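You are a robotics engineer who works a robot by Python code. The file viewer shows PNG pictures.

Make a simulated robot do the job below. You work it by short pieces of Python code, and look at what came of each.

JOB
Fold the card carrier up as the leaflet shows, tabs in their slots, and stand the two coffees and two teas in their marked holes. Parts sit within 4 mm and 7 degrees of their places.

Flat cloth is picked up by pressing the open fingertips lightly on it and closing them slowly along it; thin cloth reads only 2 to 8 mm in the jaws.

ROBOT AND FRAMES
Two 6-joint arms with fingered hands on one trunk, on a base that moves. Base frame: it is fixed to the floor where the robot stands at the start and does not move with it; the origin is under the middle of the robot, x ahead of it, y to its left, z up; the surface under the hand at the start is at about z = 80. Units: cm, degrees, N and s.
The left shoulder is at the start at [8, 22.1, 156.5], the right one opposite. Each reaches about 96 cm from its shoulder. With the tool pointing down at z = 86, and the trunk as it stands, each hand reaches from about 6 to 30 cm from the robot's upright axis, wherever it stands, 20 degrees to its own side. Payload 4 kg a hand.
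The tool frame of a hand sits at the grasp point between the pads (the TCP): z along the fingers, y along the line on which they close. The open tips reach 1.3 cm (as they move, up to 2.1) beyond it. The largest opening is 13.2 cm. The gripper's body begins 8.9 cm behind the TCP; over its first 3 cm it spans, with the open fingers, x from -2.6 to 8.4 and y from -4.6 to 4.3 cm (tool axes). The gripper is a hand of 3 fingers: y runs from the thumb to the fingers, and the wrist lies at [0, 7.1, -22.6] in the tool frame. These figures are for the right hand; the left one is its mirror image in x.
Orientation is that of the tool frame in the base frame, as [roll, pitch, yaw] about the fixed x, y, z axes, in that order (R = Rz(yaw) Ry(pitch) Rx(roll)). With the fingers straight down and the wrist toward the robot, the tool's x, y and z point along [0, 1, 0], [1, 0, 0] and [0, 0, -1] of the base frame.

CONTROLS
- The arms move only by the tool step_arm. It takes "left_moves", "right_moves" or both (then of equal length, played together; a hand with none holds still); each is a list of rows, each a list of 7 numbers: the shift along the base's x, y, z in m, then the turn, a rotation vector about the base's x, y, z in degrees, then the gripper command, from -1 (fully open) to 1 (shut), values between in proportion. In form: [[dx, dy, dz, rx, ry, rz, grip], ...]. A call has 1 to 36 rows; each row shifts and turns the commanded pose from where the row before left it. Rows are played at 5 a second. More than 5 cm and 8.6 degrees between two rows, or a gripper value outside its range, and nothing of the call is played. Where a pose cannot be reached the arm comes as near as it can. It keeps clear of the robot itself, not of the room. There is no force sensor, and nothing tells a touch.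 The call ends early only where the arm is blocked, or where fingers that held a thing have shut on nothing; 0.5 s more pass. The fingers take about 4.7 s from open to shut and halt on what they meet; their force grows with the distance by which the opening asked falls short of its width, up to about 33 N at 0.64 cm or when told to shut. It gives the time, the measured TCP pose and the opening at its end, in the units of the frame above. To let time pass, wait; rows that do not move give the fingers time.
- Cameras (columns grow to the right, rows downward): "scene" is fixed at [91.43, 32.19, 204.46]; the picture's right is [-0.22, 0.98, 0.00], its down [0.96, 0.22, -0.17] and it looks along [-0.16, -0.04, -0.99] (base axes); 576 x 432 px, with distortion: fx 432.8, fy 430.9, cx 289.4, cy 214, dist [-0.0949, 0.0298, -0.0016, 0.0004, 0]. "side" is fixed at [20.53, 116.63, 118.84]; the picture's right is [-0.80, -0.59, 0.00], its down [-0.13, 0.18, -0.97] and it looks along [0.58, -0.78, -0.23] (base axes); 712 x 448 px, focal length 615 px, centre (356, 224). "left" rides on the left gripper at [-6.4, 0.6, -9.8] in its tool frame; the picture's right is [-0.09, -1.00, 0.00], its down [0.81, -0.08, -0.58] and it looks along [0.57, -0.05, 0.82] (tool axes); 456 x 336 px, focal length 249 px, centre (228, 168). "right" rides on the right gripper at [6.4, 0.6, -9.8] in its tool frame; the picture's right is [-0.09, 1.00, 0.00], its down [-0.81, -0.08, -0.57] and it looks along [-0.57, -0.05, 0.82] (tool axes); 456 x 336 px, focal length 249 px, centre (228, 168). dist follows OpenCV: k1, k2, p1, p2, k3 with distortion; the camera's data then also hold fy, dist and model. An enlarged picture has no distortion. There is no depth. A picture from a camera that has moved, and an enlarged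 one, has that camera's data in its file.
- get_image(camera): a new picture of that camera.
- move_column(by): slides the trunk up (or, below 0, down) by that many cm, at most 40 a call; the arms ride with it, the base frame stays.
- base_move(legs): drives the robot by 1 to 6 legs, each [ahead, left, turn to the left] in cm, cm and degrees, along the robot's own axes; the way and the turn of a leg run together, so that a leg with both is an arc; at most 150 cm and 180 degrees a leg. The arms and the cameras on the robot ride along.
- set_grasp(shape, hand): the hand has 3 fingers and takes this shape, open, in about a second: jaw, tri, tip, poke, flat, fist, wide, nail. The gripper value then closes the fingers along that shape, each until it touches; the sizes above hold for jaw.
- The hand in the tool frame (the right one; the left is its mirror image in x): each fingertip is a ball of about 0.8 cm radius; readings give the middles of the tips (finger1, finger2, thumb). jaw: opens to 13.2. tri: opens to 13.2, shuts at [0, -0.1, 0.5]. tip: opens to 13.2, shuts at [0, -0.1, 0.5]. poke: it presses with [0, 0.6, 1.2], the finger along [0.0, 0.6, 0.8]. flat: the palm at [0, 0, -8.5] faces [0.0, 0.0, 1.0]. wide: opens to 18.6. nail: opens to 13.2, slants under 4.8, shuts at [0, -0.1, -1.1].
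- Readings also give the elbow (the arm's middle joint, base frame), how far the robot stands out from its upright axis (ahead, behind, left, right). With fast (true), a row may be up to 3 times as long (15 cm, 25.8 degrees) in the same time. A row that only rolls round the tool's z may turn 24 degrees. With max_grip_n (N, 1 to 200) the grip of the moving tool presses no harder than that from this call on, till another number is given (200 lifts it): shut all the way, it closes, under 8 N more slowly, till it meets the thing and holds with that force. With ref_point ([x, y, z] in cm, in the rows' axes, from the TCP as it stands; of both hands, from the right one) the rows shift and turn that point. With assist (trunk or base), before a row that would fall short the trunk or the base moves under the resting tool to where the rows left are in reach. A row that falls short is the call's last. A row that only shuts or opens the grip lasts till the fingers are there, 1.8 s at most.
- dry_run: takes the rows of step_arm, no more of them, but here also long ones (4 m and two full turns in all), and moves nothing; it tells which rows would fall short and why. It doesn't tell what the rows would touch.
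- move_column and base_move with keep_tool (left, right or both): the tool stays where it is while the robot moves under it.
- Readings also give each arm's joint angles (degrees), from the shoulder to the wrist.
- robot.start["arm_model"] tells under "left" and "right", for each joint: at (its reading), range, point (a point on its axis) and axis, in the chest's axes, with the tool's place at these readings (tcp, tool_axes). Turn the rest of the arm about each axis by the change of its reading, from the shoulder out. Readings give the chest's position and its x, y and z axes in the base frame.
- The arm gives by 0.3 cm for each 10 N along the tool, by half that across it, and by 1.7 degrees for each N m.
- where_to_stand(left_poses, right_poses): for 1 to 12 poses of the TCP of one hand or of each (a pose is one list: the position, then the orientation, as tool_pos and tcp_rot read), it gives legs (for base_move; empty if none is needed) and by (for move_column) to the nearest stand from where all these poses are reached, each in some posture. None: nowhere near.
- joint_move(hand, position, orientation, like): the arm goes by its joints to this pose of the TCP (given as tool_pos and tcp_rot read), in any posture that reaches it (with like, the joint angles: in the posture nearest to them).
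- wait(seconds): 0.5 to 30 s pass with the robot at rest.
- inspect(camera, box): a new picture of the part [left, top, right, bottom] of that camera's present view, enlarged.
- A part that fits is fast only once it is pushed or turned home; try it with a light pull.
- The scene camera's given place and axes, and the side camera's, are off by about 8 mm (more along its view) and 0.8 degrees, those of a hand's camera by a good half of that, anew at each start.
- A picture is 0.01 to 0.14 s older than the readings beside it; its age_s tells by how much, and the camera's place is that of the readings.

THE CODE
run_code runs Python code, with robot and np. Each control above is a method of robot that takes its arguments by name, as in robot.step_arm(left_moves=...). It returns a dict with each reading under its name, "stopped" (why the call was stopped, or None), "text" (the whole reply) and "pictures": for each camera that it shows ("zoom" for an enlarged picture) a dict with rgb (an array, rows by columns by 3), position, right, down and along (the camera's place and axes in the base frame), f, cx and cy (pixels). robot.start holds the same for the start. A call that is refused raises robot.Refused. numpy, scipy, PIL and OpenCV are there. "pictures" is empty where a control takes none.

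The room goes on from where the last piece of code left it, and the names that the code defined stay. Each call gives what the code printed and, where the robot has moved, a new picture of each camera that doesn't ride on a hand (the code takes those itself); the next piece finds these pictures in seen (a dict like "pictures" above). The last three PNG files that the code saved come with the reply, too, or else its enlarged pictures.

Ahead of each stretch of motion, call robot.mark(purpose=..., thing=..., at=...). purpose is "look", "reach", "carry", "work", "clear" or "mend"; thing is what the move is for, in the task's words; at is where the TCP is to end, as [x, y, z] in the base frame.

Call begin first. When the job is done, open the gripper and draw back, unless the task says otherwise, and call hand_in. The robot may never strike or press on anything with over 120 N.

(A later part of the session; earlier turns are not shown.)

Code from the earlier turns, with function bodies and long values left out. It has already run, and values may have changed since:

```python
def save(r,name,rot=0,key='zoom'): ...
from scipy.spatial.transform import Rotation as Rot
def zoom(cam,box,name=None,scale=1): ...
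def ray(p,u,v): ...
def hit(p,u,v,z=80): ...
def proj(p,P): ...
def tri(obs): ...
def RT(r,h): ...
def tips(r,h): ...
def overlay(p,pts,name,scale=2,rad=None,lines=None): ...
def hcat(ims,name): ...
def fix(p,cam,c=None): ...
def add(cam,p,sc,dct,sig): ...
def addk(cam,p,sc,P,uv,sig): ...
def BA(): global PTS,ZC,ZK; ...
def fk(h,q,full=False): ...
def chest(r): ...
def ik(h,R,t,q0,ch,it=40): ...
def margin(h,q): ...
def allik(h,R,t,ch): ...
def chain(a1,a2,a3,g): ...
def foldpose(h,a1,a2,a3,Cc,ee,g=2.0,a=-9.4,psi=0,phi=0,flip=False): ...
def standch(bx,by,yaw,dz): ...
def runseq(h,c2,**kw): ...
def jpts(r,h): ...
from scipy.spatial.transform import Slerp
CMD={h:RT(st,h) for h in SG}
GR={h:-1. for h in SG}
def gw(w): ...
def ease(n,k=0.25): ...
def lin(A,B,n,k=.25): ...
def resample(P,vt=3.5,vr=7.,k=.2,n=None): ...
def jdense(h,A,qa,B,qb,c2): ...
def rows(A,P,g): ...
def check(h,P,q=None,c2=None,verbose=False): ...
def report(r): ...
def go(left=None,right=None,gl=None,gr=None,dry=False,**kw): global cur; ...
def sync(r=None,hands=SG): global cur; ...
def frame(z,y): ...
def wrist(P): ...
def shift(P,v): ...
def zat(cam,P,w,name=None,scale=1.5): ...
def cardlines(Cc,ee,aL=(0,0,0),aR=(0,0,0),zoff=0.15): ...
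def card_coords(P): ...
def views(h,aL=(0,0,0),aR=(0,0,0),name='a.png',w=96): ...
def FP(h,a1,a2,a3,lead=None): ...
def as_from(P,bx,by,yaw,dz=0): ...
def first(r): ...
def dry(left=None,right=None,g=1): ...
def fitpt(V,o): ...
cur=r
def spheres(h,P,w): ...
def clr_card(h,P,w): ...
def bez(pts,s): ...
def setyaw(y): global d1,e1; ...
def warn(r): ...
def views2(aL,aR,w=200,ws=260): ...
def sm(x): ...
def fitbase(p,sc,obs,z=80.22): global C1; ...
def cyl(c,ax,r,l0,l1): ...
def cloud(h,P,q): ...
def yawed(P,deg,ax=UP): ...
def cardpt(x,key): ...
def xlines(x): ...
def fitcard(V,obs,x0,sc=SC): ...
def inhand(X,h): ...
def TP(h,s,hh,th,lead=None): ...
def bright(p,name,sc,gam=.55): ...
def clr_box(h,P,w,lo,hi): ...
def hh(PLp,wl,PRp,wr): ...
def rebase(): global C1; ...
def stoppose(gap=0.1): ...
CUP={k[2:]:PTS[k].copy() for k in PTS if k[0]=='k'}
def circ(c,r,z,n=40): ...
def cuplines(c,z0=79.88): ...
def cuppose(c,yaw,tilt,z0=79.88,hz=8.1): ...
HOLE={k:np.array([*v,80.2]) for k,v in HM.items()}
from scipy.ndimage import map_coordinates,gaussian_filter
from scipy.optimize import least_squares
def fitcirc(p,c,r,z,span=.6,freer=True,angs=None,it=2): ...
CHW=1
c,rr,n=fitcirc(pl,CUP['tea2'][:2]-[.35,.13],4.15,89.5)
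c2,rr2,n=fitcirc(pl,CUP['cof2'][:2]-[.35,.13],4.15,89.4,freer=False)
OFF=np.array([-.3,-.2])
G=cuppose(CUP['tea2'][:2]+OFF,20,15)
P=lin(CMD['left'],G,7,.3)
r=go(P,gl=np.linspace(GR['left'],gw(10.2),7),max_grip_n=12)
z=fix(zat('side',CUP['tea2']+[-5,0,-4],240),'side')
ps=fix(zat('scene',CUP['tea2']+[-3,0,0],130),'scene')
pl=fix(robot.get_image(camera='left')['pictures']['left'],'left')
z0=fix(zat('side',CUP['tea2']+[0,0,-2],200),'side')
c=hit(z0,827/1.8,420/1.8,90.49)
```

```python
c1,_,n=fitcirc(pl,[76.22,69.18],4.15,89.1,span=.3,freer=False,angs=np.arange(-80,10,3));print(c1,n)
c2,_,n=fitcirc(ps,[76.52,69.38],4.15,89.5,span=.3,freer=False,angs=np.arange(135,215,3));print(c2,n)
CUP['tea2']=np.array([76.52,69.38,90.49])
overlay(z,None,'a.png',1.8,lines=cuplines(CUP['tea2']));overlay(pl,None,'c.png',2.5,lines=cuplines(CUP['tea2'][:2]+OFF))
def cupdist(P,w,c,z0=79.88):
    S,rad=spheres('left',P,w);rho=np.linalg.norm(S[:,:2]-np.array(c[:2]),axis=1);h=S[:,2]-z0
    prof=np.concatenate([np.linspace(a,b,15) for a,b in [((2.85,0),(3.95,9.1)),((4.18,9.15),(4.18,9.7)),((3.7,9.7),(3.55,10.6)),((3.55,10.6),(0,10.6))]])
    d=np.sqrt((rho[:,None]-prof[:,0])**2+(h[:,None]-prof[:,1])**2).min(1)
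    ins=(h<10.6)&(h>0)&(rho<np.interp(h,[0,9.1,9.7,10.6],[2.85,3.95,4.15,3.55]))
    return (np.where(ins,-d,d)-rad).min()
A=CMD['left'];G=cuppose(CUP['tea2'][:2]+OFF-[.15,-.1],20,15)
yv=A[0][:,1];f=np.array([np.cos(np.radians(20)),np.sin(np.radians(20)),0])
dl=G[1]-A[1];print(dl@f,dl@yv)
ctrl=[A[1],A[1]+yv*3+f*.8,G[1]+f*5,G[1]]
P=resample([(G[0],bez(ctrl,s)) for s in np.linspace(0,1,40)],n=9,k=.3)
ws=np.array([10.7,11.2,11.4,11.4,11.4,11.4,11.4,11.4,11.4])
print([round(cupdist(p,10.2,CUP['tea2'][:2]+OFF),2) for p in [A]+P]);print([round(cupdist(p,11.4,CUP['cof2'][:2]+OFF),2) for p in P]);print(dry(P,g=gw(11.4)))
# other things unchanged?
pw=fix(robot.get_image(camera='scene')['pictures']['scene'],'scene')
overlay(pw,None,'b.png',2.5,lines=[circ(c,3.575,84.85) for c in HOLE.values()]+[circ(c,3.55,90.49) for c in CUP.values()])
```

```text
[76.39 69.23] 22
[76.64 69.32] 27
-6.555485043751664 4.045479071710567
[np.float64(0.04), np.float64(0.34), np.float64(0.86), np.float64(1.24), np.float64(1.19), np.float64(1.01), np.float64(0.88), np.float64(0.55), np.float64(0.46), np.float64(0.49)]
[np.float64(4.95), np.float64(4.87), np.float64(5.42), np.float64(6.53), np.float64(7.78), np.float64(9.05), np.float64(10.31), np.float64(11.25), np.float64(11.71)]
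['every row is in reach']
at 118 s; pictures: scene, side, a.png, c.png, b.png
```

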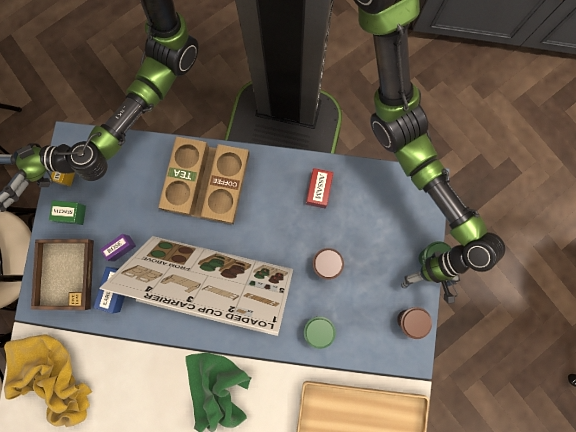

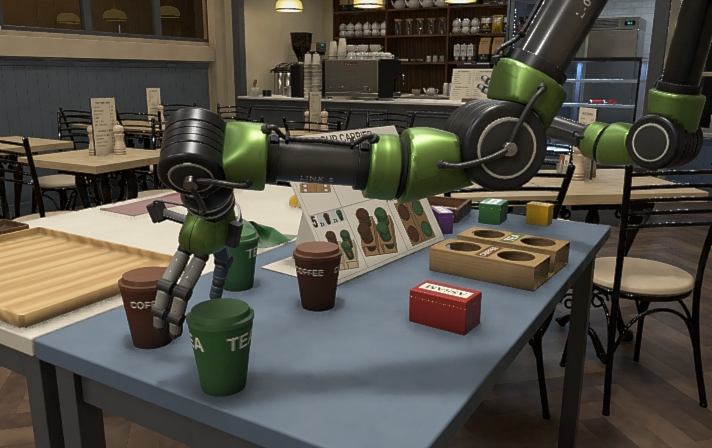

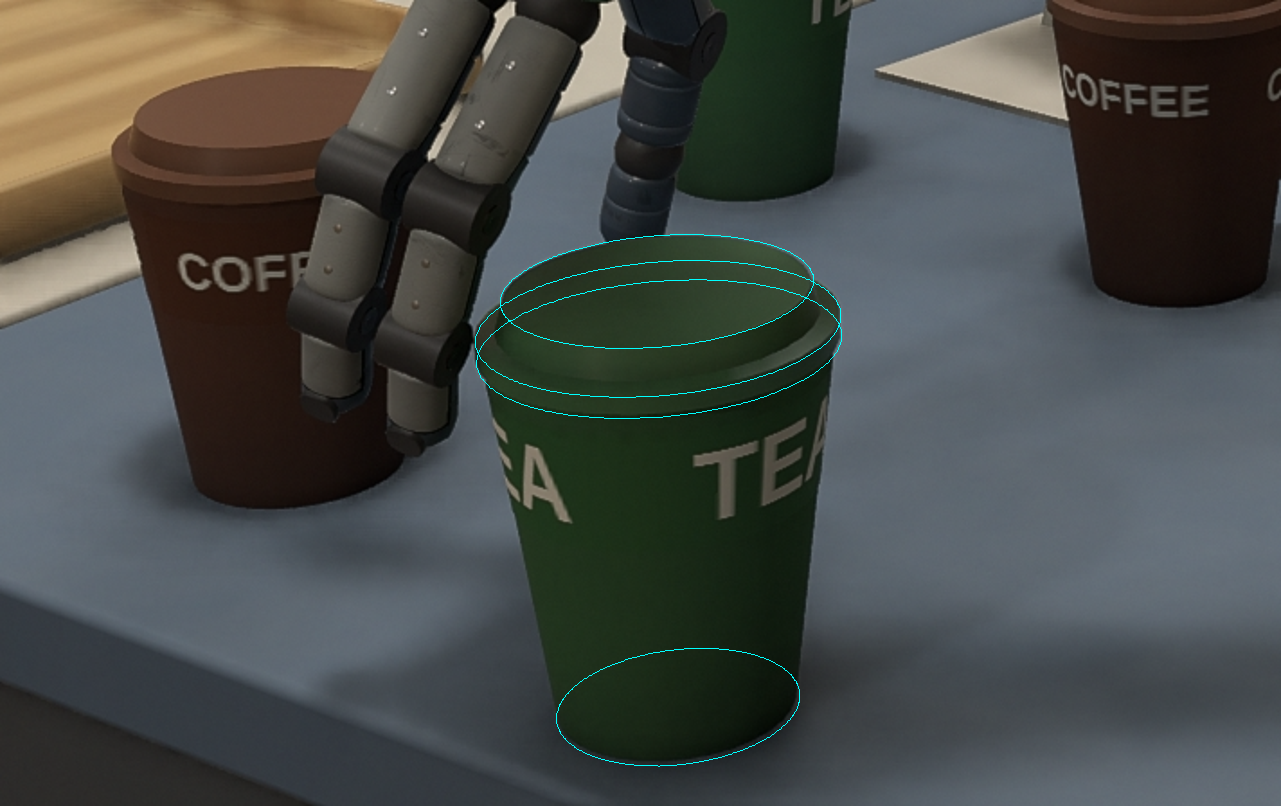

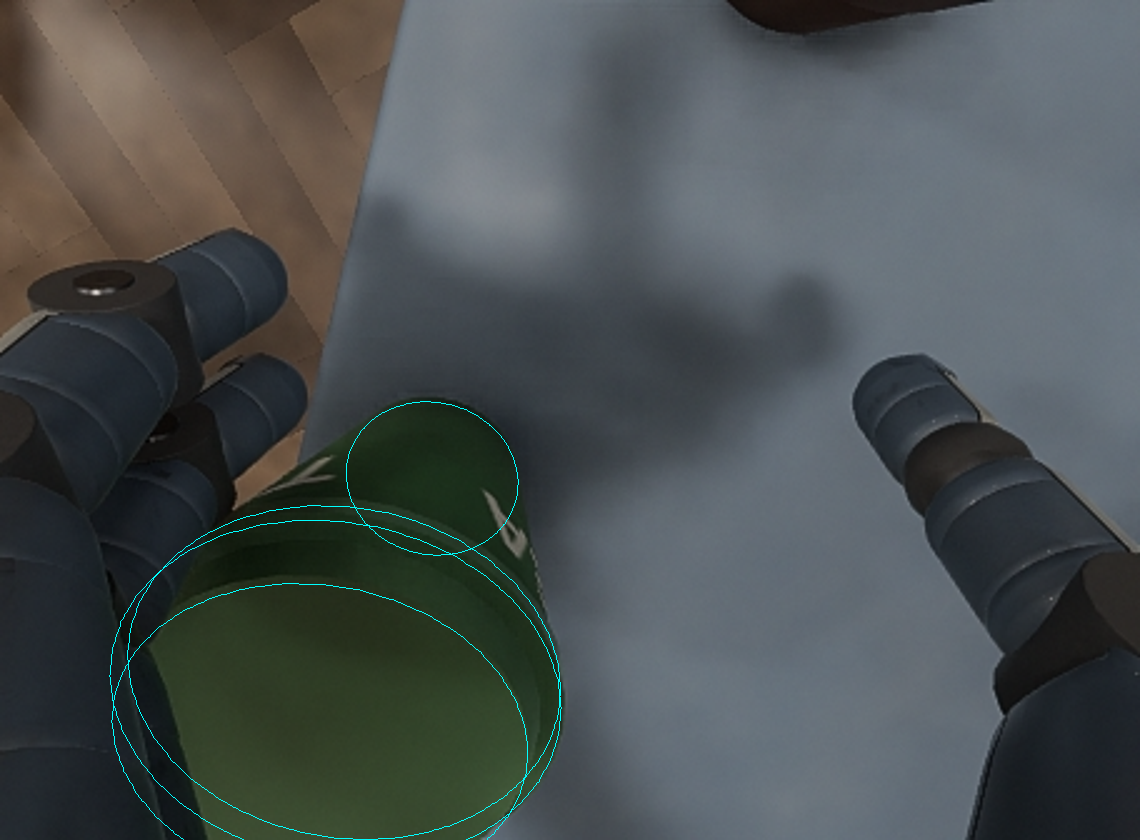

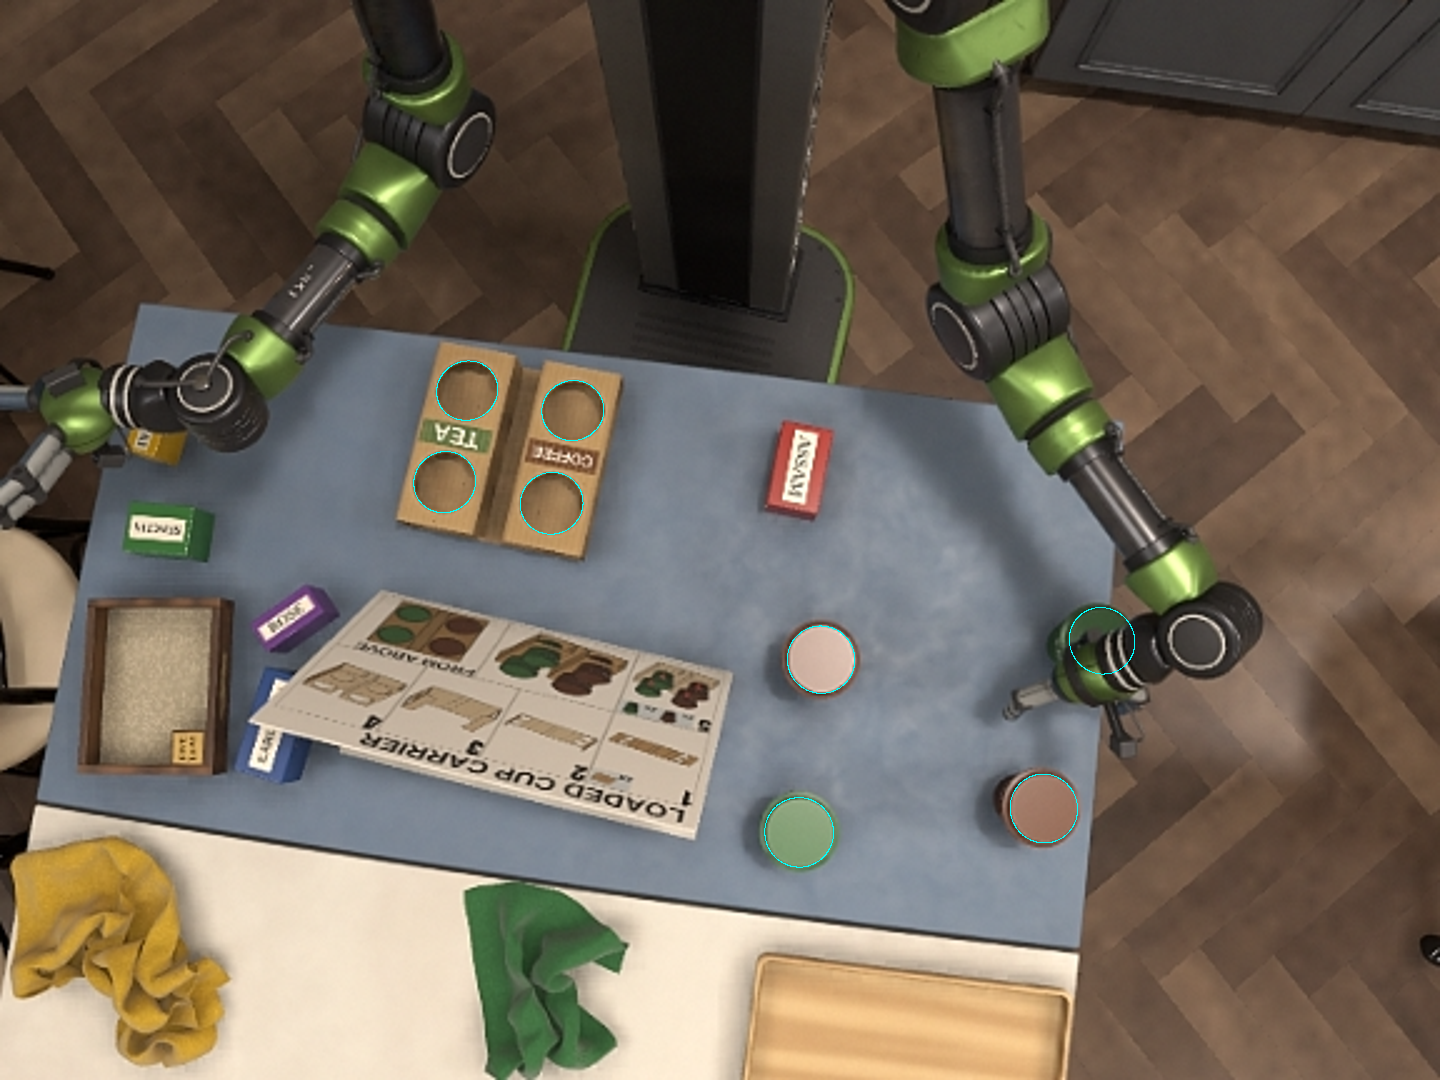

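```python
CUP['tea2']=np.array([76.64,69.36,90.49])
CMD['left']=shift(CMD['left'],[.15,-.1,0])
A=CMD['left'];G=cuppose(CUP['tea2'][:2]+OFF,20,15)
ctrl=[A[1],A[1]+yv*3+f*.8,G[1]+f*5,G[1]]
P=resample([(G[0],bez(ctrl,s)) for s in np.linspace(0,1,40)],n=8,k=.3)
robot.mark(purpose='mend',thing='tea',at=[float(x) for x in G[1]])
r=go(P,gl=[gw(w) for w in [10.7,11.2,11.2,11.2,11.2,11.2,10.8,10.4]]);warn(r)
def look2(c,z0=79.88,w=200,extra=[]):
    global pl,zs
    pl=fix(robot.get_image(camera='left')['pictures']['left'],'left')
    overlay(pl,tips(cur,'left'),'a.png',2.2,rad=.8,lines=cuplines(np.array(c[:2])+OFF,z0)+[np.array(e)+[*OFF,0] for e in extra])
    zs=fix(zat('side',[c[0],c[1],z0+6],w),'side');overlay(zs,None,'b.png',1.5,rad=.8,lines=cuplines(c,z0)+extra)
look2(CUP['tea2'])
```

```text
left [76.25 69.32 88.28] err [ 0.02  0.2  -0.13] [-0.34  0.09  0.32] w 10.31 [  52.   15.    0.   83.   43. -106.   62.]
right [ 86.74 -39.93 114.53] err [ 0.18  0.11 -0.18] [-0.04  0.2   0.09] w 13.06 [ 18.   0.   0. 100. -89. -63.  13.]
stopped None clock 120.5 chest [31.08, 14.13, 144.39]
[]
at 120 s; pictures: scene, side, a.png, b.png
```

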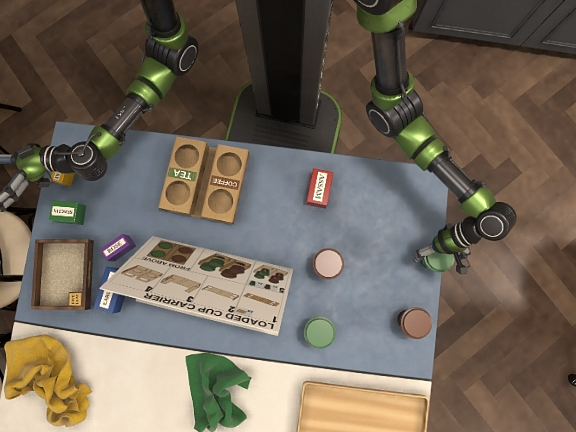

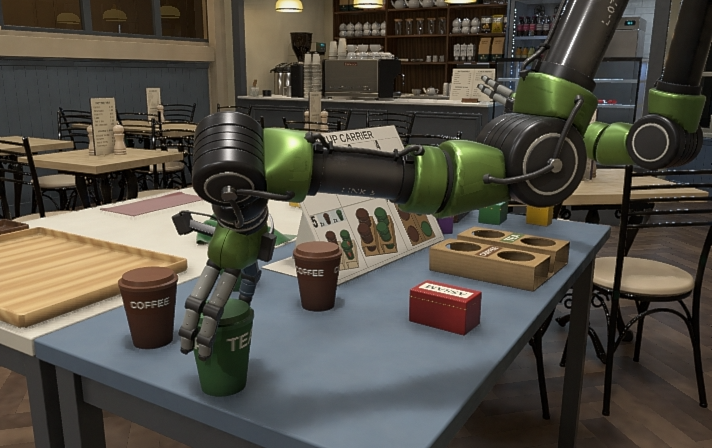

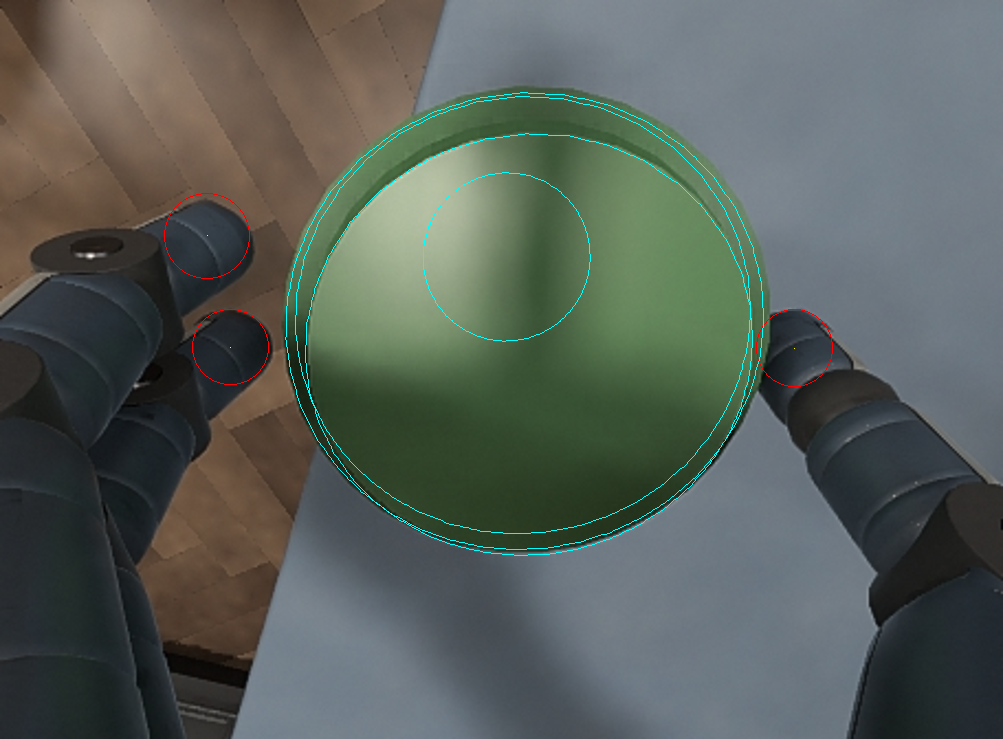

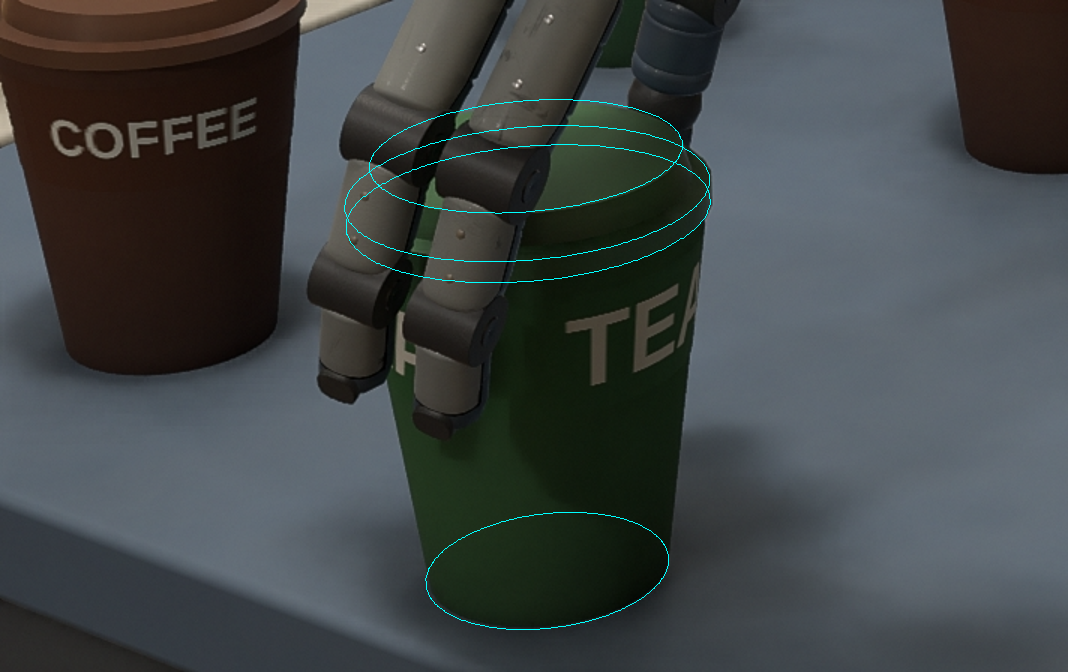

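```python
G=shift(CMD['left'],[.12,-.2,0])
robot.mark(purpose='reach',thing='tea',at=[float(x) for x in G[1]])
r=go([G,G],gl=[gw(9.6),1],max_grip_n=12);warn(r);print(r['left_fingertips'])
look2(CUP['tea2'])
```

```text
left [76.34 68.98 88.26] err [-0.01  0.06 -0.15] [-0.1   0.28  0.2 ] w 6.87 [  52.   15.    0.   83.   42. -106.   62.]
right [ 86.73 -39.93 114.54] err [ 0.17  0.11 -0.17] [-0.04  0.2   0.09] w 13.06 [ 18.   0.   0. 100. -89. -63.  13.]
stopped None clock 122.6 chest [31.09, 14.13, 144.38]
[]
[[-1.29, 4.39, 0.47], [1.19, 4.21, 0.51], [-0.07, -4.34, 0.37]]
at 123 s; pictures: scene, side, a.png, b.png
```

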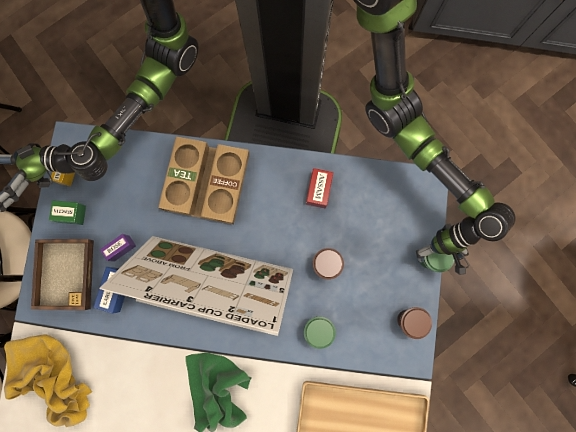

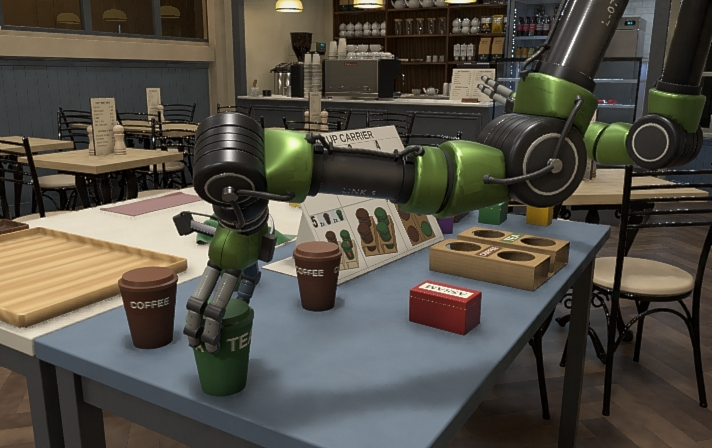

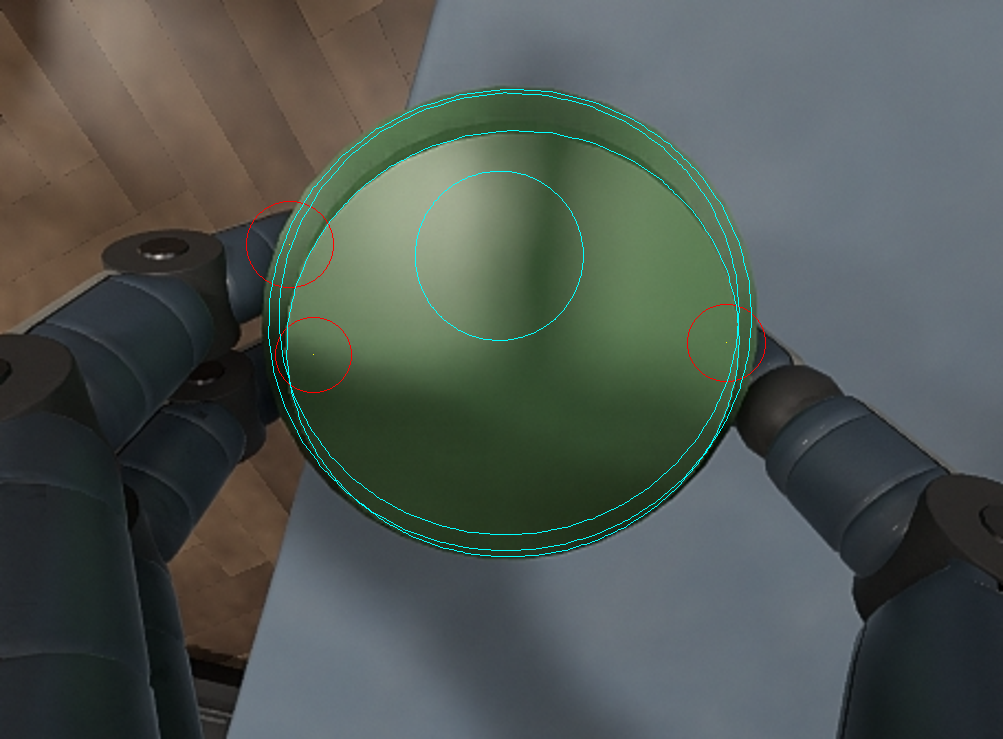

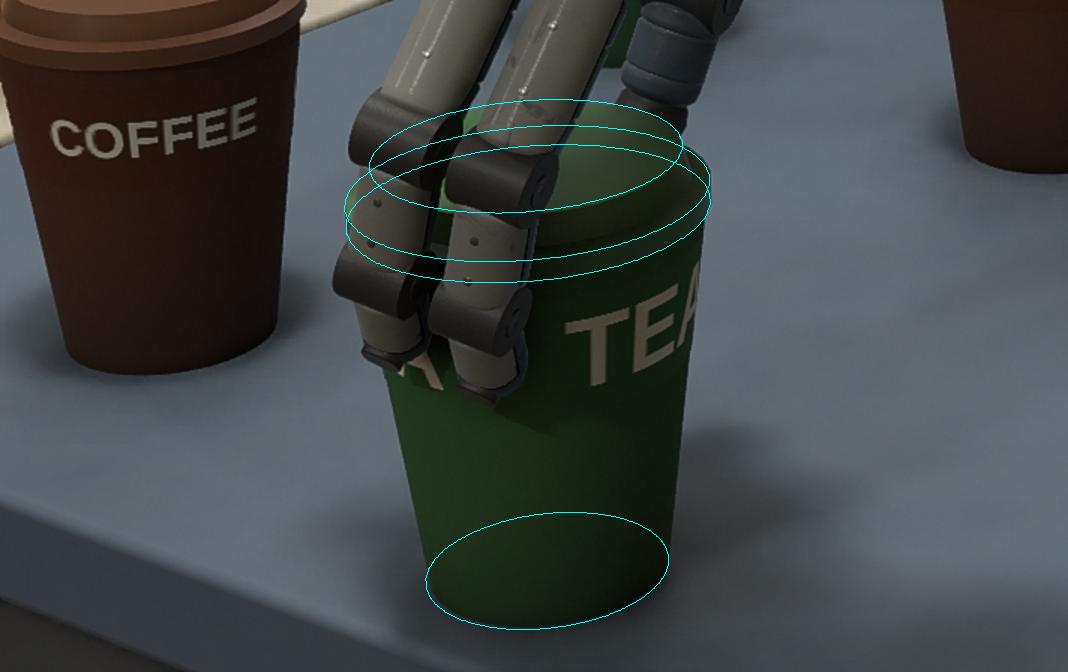

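```python
def route(pts,rad,n=14):
    pts=[np.array(p,float) for p in pts];out=[pts[0]];rad=np.broadcast_to(rad,(len(pts)-2,))
    for i in range(1,len(pts)-1):
        a,b,c=pts[i-1:i+2];la=np.linalg.norm(b-a);lc=np.linalg.norm(c-b)
        ra=min(rad[i-1],la*(.85 if i==1 else .5));rc=min(rad[i-1],lc*(.99 if i==len(pts)-2 else .5))
        out+=[bez([b+(a-b)*ra/la,b,b+(c-b)*rc/lc],s) for s in np.linspace(0,1,n)]
    out.append(pts[-1]);out=np.array(out);S=np.r_[0,np.cumsum(np.linalg.norm(np.diff(out,axis=0),axis=1)+1e-9)]
    u=np.linspace(0,S[-1],150);return np.stack([np.interp(u,S,out[:,i]) for i in range(3)],1)
def posepath(A,B,mid,rad,s0=.1,s1=.92,vt=4.2,k=.25):
    T=route([A[1]]+mid+[B[1]],rad);sl=Slerp([0,1],Rot.from_matrix([A[0],B[0]]))
    x=np.clip((np.linspace(0,1,len(T))-s0)/(s1-s0),0,1);x=x*x*(3-2*x)
    return resample([(sl(a).as_matrix(),t) for a,t in zip(x,T)],vt=vt,k=k)
A=CMD['left'];B=cuppose(HOLE['RF'][:2]+OFF,-20,15,z0=86.6)
P=posepath(A,B,[A[1]+[0,0,8.6],[73.5,38,97.2],B[1]+[0,0,1.8]],[8,20,8])
print(len(P));print(np.array([p[1] for p in P]).round(1));print(dry(P));m,Q=check('left',P);print(m,Q[-1].round(),Q.min(0).round())
```

```text
26
[[76.4 68.9 89. ]
 [76.3 68.9 90.2]
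 [76.3 68.7 92. ]
 [76.2 67.7 94.2]
 [76.  65.5 96.2]
 [75.7 62.  97. ]
 [75.3 58.1 97.1]
 [75.  54.2 97.1]
 [74.7 50.2 97.1]
 [74.4 46.3 97.1]
 [74.2 42.4 97.1]
 [74.  38.5 97.1]
 [73.9 34.5 97.1]
 [73.8 30.6 97.1]
 [73.7 26.7 97.1]
 [73.7 22.8 97.1]
 [73.8 18.8 97.1]
 [73.8 14.9 97.1]
 [73.9 11.  97. ]
 [73.9  7.  97. ]
 [74.   3.4 97. ]
 [74.   0.4 96.9]
 [74.  -2.  96.7]
 [74.1 -3.8 96.3]
 [74.1 -4.8 95.7]
 [74.1 -5.1 95.1]]
['every row is in reach']
0.45889171318847843 [-45.  13.   0.  97.  30. -80. 112.] [ -45.  -10.    0.   83.   30. -115.   63.]
at 123 s; pictures: scene, side
```

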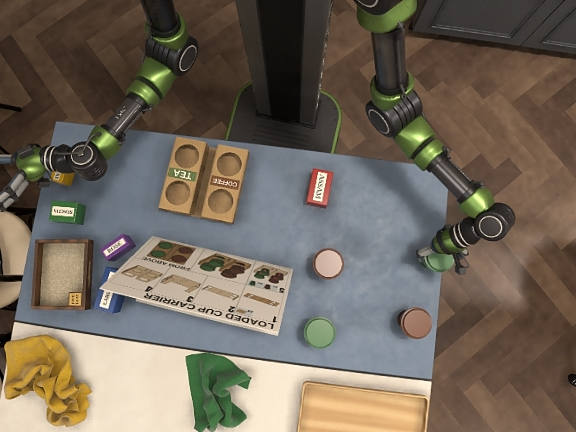

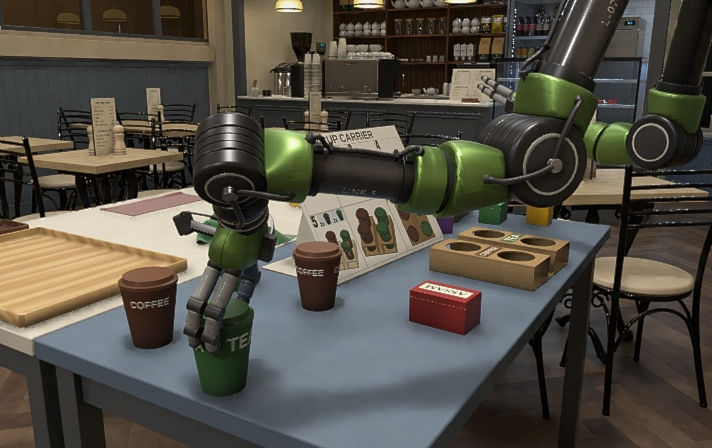

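```python
P=posepath(A,B,[A[1]+[0,0,4.5],[74.5,40,97.2],B[1]+[0,0,1.8]],[5,16,8])
m,Q=check('left',P);d=dry(P);print(len(P),m,d)
if m>2.5 and 'every row' in d[0]:
    robot.mark(purpose='carry',thing='tea',at=[float(x) for x in cuppose(HOLE['RF'][:2]+OFF,-20,15,z0=80.2)[1]])
    r=go(P);warn(r);print(r['left_fingertips'])
    HL=[circ(c,3.575,84.85) for c in HOLE.values()]
    look2(HOLE['RF'],86.6,140,HL)
    ps=fix(zat('scene',HOLE['RF']+[0,0,10],110),'scene');overlay(ps,None,'c.png',2,lines=cuplines(HOLE['RF'],86.6)+HL)
```

```text
25 4.1615880364873306 ['every row is in reach']
left [74.   -5.   95.03] err [-0.09  0.05 -0.1 ] [0.07 0.19 0.2 ] w 6.87 [-45.  13.   0.  97.  30. -80. 113.]
right [ 86.71 -40.32 114.54] err [ 0.15 -0.28 -0.17] [0.12 0.1  0.02] w 13.06 [ 18.   0.   0. 100. -89. -63.  13.]
stopped None clock 128.8 chest [31.16, 13.88, 144.43]
[]
[[-1.29, 4.39, 0.47], [1.19, 4.21, 0.51], [-0.07, -4.34, 0.37]]
at 129 s; pictures: scene, side, a.png, b.png, c.png
```

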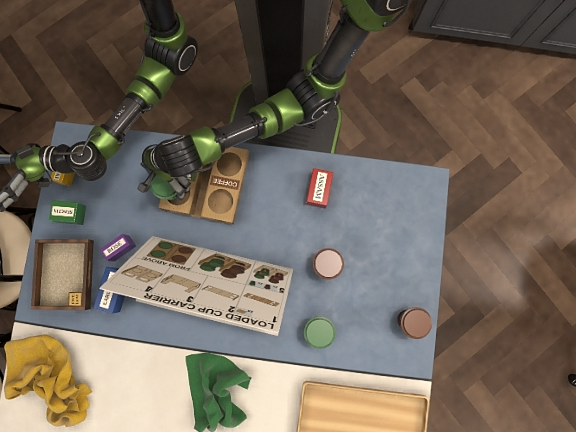

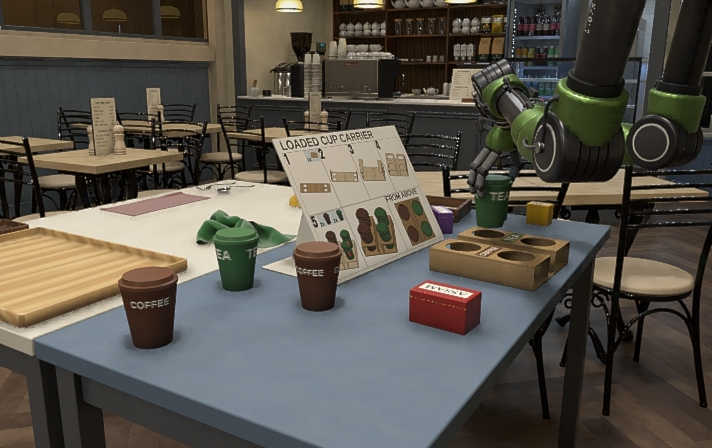

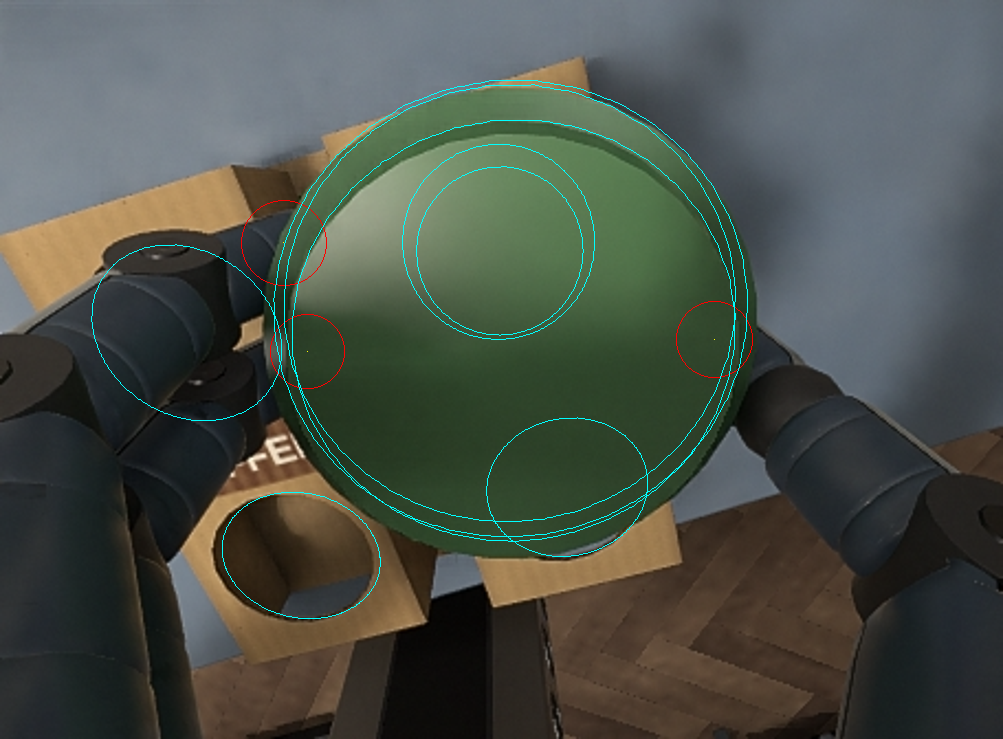

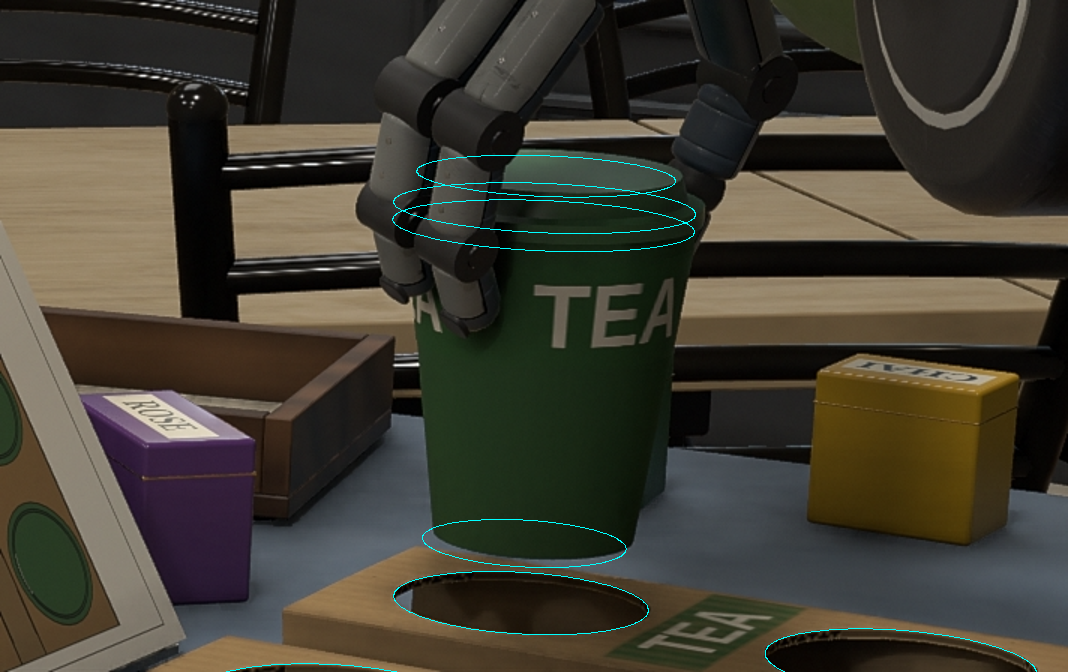

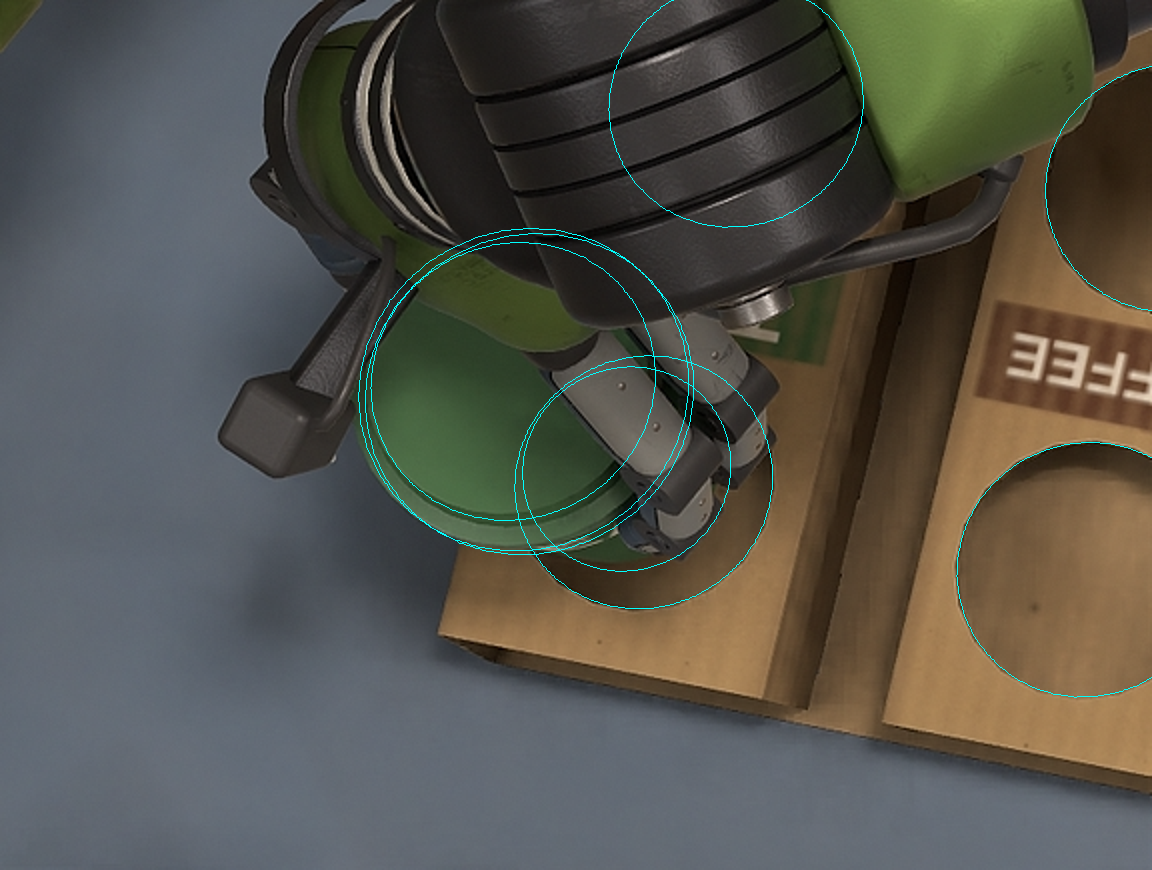

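```python
def lower(cor,dz,n=8):
    A=CMD['left'];u=ease(n,.4)
    return [(A[0],A[1]+np.array([cor[0],cor[1],0])*min(1,s/.2)+[0,0,-dz*s]) for s in u]
P=lower([.2,.13],6.55);print(dry(P))
robot.mark(purpose='carry',thing='tea',at=[float(x) for x in P[-1][1]])
r=go(P);warn(r);print(r['left_fingertips'])
look2(HOLE['RF'],80.2,140,HL)
ps=fix(zat('scene',HOLE['RF']+[0,0,10],110),'scene');overlay(ps,None,'c.png',2,lines=cuplines(HOLE['RF'],80.2)+HL)
```

```text
['every row is in reach']
left [74.19 -4.99 88.54] err [-0.1  -0.07 -0.04] [0.07 0.19 0.2 ] w 6.87 [-45.  11.   0.  88.  32. -71. 107.]
right [ 86.72 -40.33 114.54] err [ 0.16 -0.29 -0.17] [0.12 0.1  0.02] w 13.06 [ 18.   0.   0. 100. -89. -63.  13.]
stopped None clock 130.9 chest [31.16, 13.88, 144.43]
[]
[[-1.29, 4.39, 0.47], [1.19, 4.21, 0.51], [-0.07, -4.34, 0.37]]
at 131 s; pictures: scene, side, a.png, b.png, c.png
```

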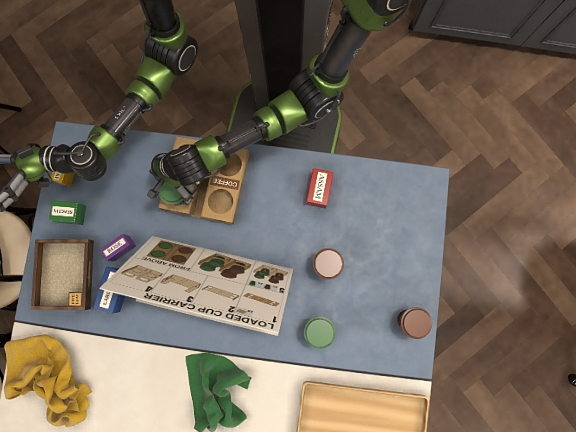

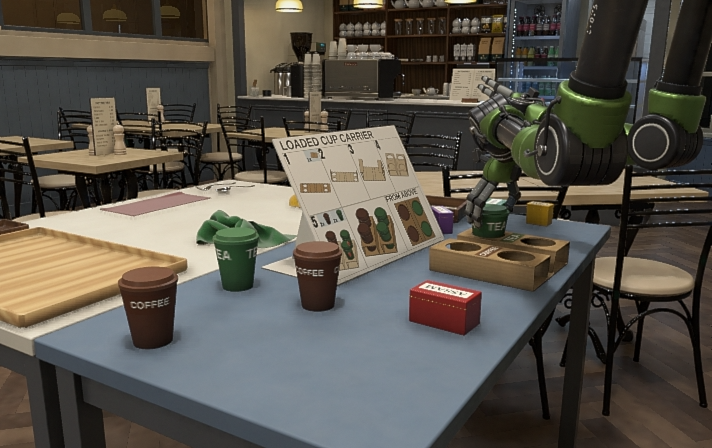

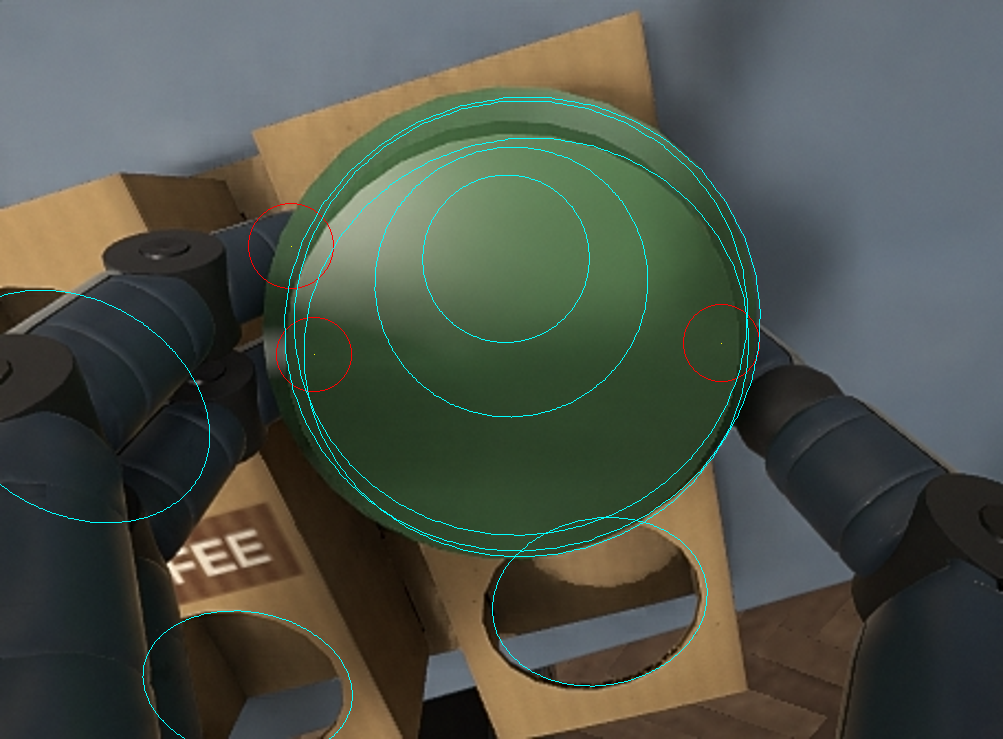

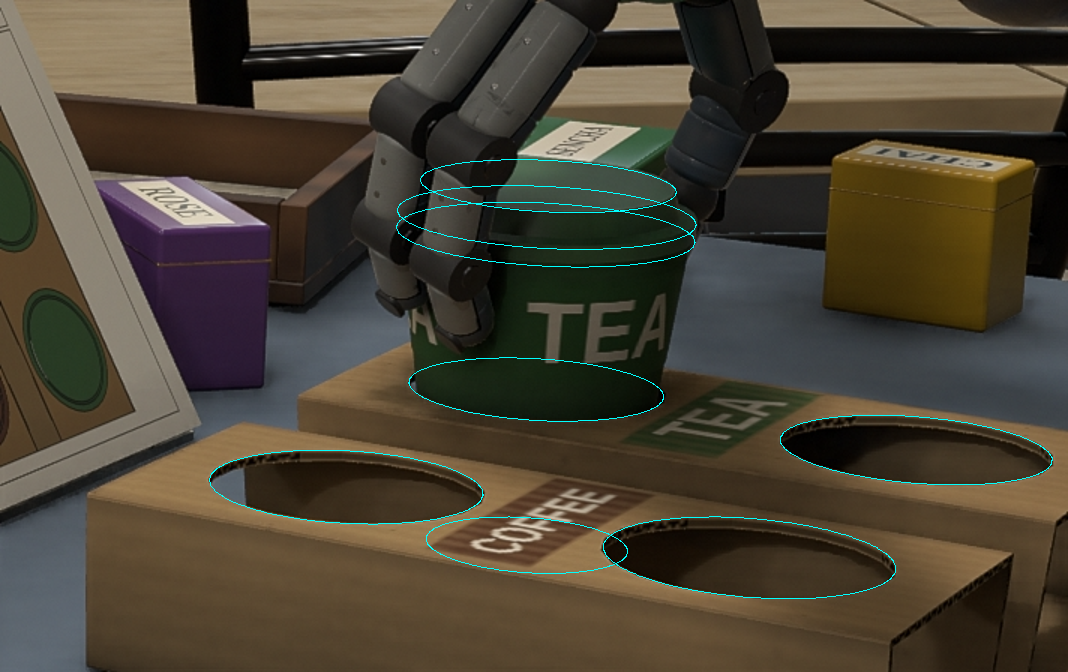

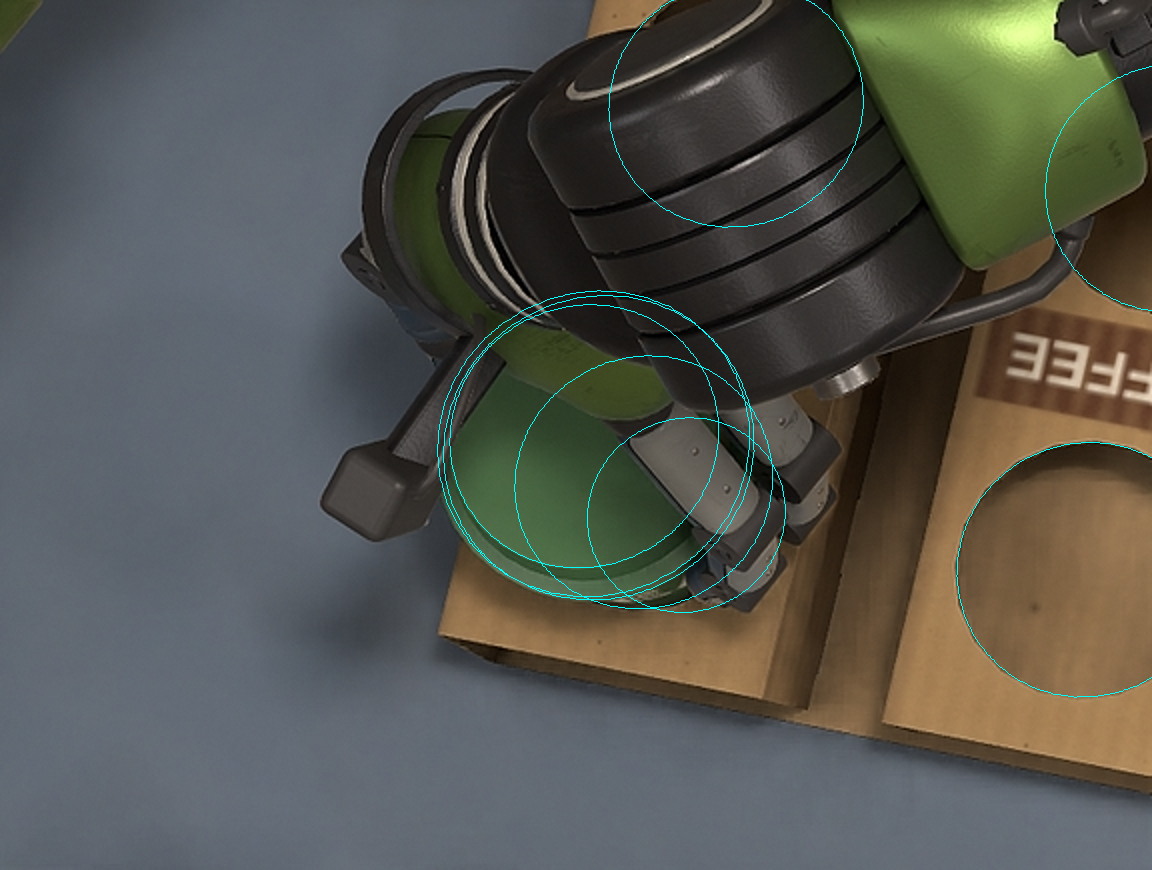

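```python
def release_to(key,yaw,mid=None,wo=10.6):
    A=shift(CMD['left'],[0,0,-.0]);B=shift(cuppose(CUP[key][:2]+OFF,yaw,15),[0,0,5.4])
    P=posepath(A,B,[A[1]+[0,0,9.]]+(mid or [])+[B[1]+[0,0,3.5]],[4.5]+[15]*len(mid or [])+[8],s0=.16,vt=4.7)
    return P
P=release_to('cof1',5,[[77,25,97.5]])
m,Q=check('left',P);d=dry(P,g=gw(11));print(len(P),m,d)
print([round(cupdist(p,10.6,HOLE['RF'][:2]+[-.1,-.07],80.2),1) for p in P[:7]],[round(cupdist(p,11.2,CUP['cof1'][:2]+OFF),1) for p in P[-5:]])
if m>2.5 and 'every row' in d[0]:
    robot.mark(purpose='clear',thing='tea',at=[float(x) for x in CMD['left'][1]])
    r=go([CMD['left']],gl=gw(10.6));warn(r)
    if r['left_gripper_width']>10:
        robot.mark(purpose='reach',thing='coffee',at=[float(x) for x in P[-1][1]-[0,0,5.4]])
        r=go(P,gl=gw(11.2));warn(r)
        look2(CUP['cof1'])
        print(fitcirc(pl,CUP['cof1'][:2]+OFF,4.18,89.55),CUP['cof1'])
        ps=fix(zat('scene',[68.7,1.3,86],130),'scene');overlay(ps,None,'c.png',2,lines=cuplines(HOLE['RF'],80.2)[2:]+HL)
```

```text
16 12.36459574408039 ['every row is in reach']
[np.float64(1.0), np.float64(1.5), np.float64(3.5), np.float64(5.4), np.float64(5.4), np.float64(5.9), np.float64(8.3)] [np.float64(5.6), np.float64(5.1), np.float64(4.5), np.float64(3.7), np.float64(3.0)]
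left [74.21 -4.95 88.52] err [-0.08 -0.03 -0.06] [0.16 0.16 0.23] w 10.5 [-45.  11.   0.  88.  32. -71. 107.]
right [ 86.71 -40.33 114.54] err [ 0.15 -0.29 -0.17] [0.12 0.1  0.02] w 13.06 [ 18.   0.   0. 100. -89. -63.  13.]
stopped None clock 132.2 chest [31.14, 13.88, 144.44]
[]
left [84.51 40.5  93.82] err [-0.05  0.1   0.01] [-0.02  0.2   0.1 ] w 11.18 [  16.    5.    0.  105.   43. -100.   86.]
right [ 86.71 -40.1  114.68] err [ 0.15 -0.06 -0.03] [0.  0.1 0.1] w 13.06 [ 18.   0.   0. 100. -89. -63.  13.]
stopped None clock 136.6 chest [31.11, 14.15, 144.44]
[]
(array([84.74, 40.57]), np.float64(4.161207037029153), 90) [84.97 40.61 90.49]
at 137 s; pictures: scene, side, a.png, b.png, c.png
```

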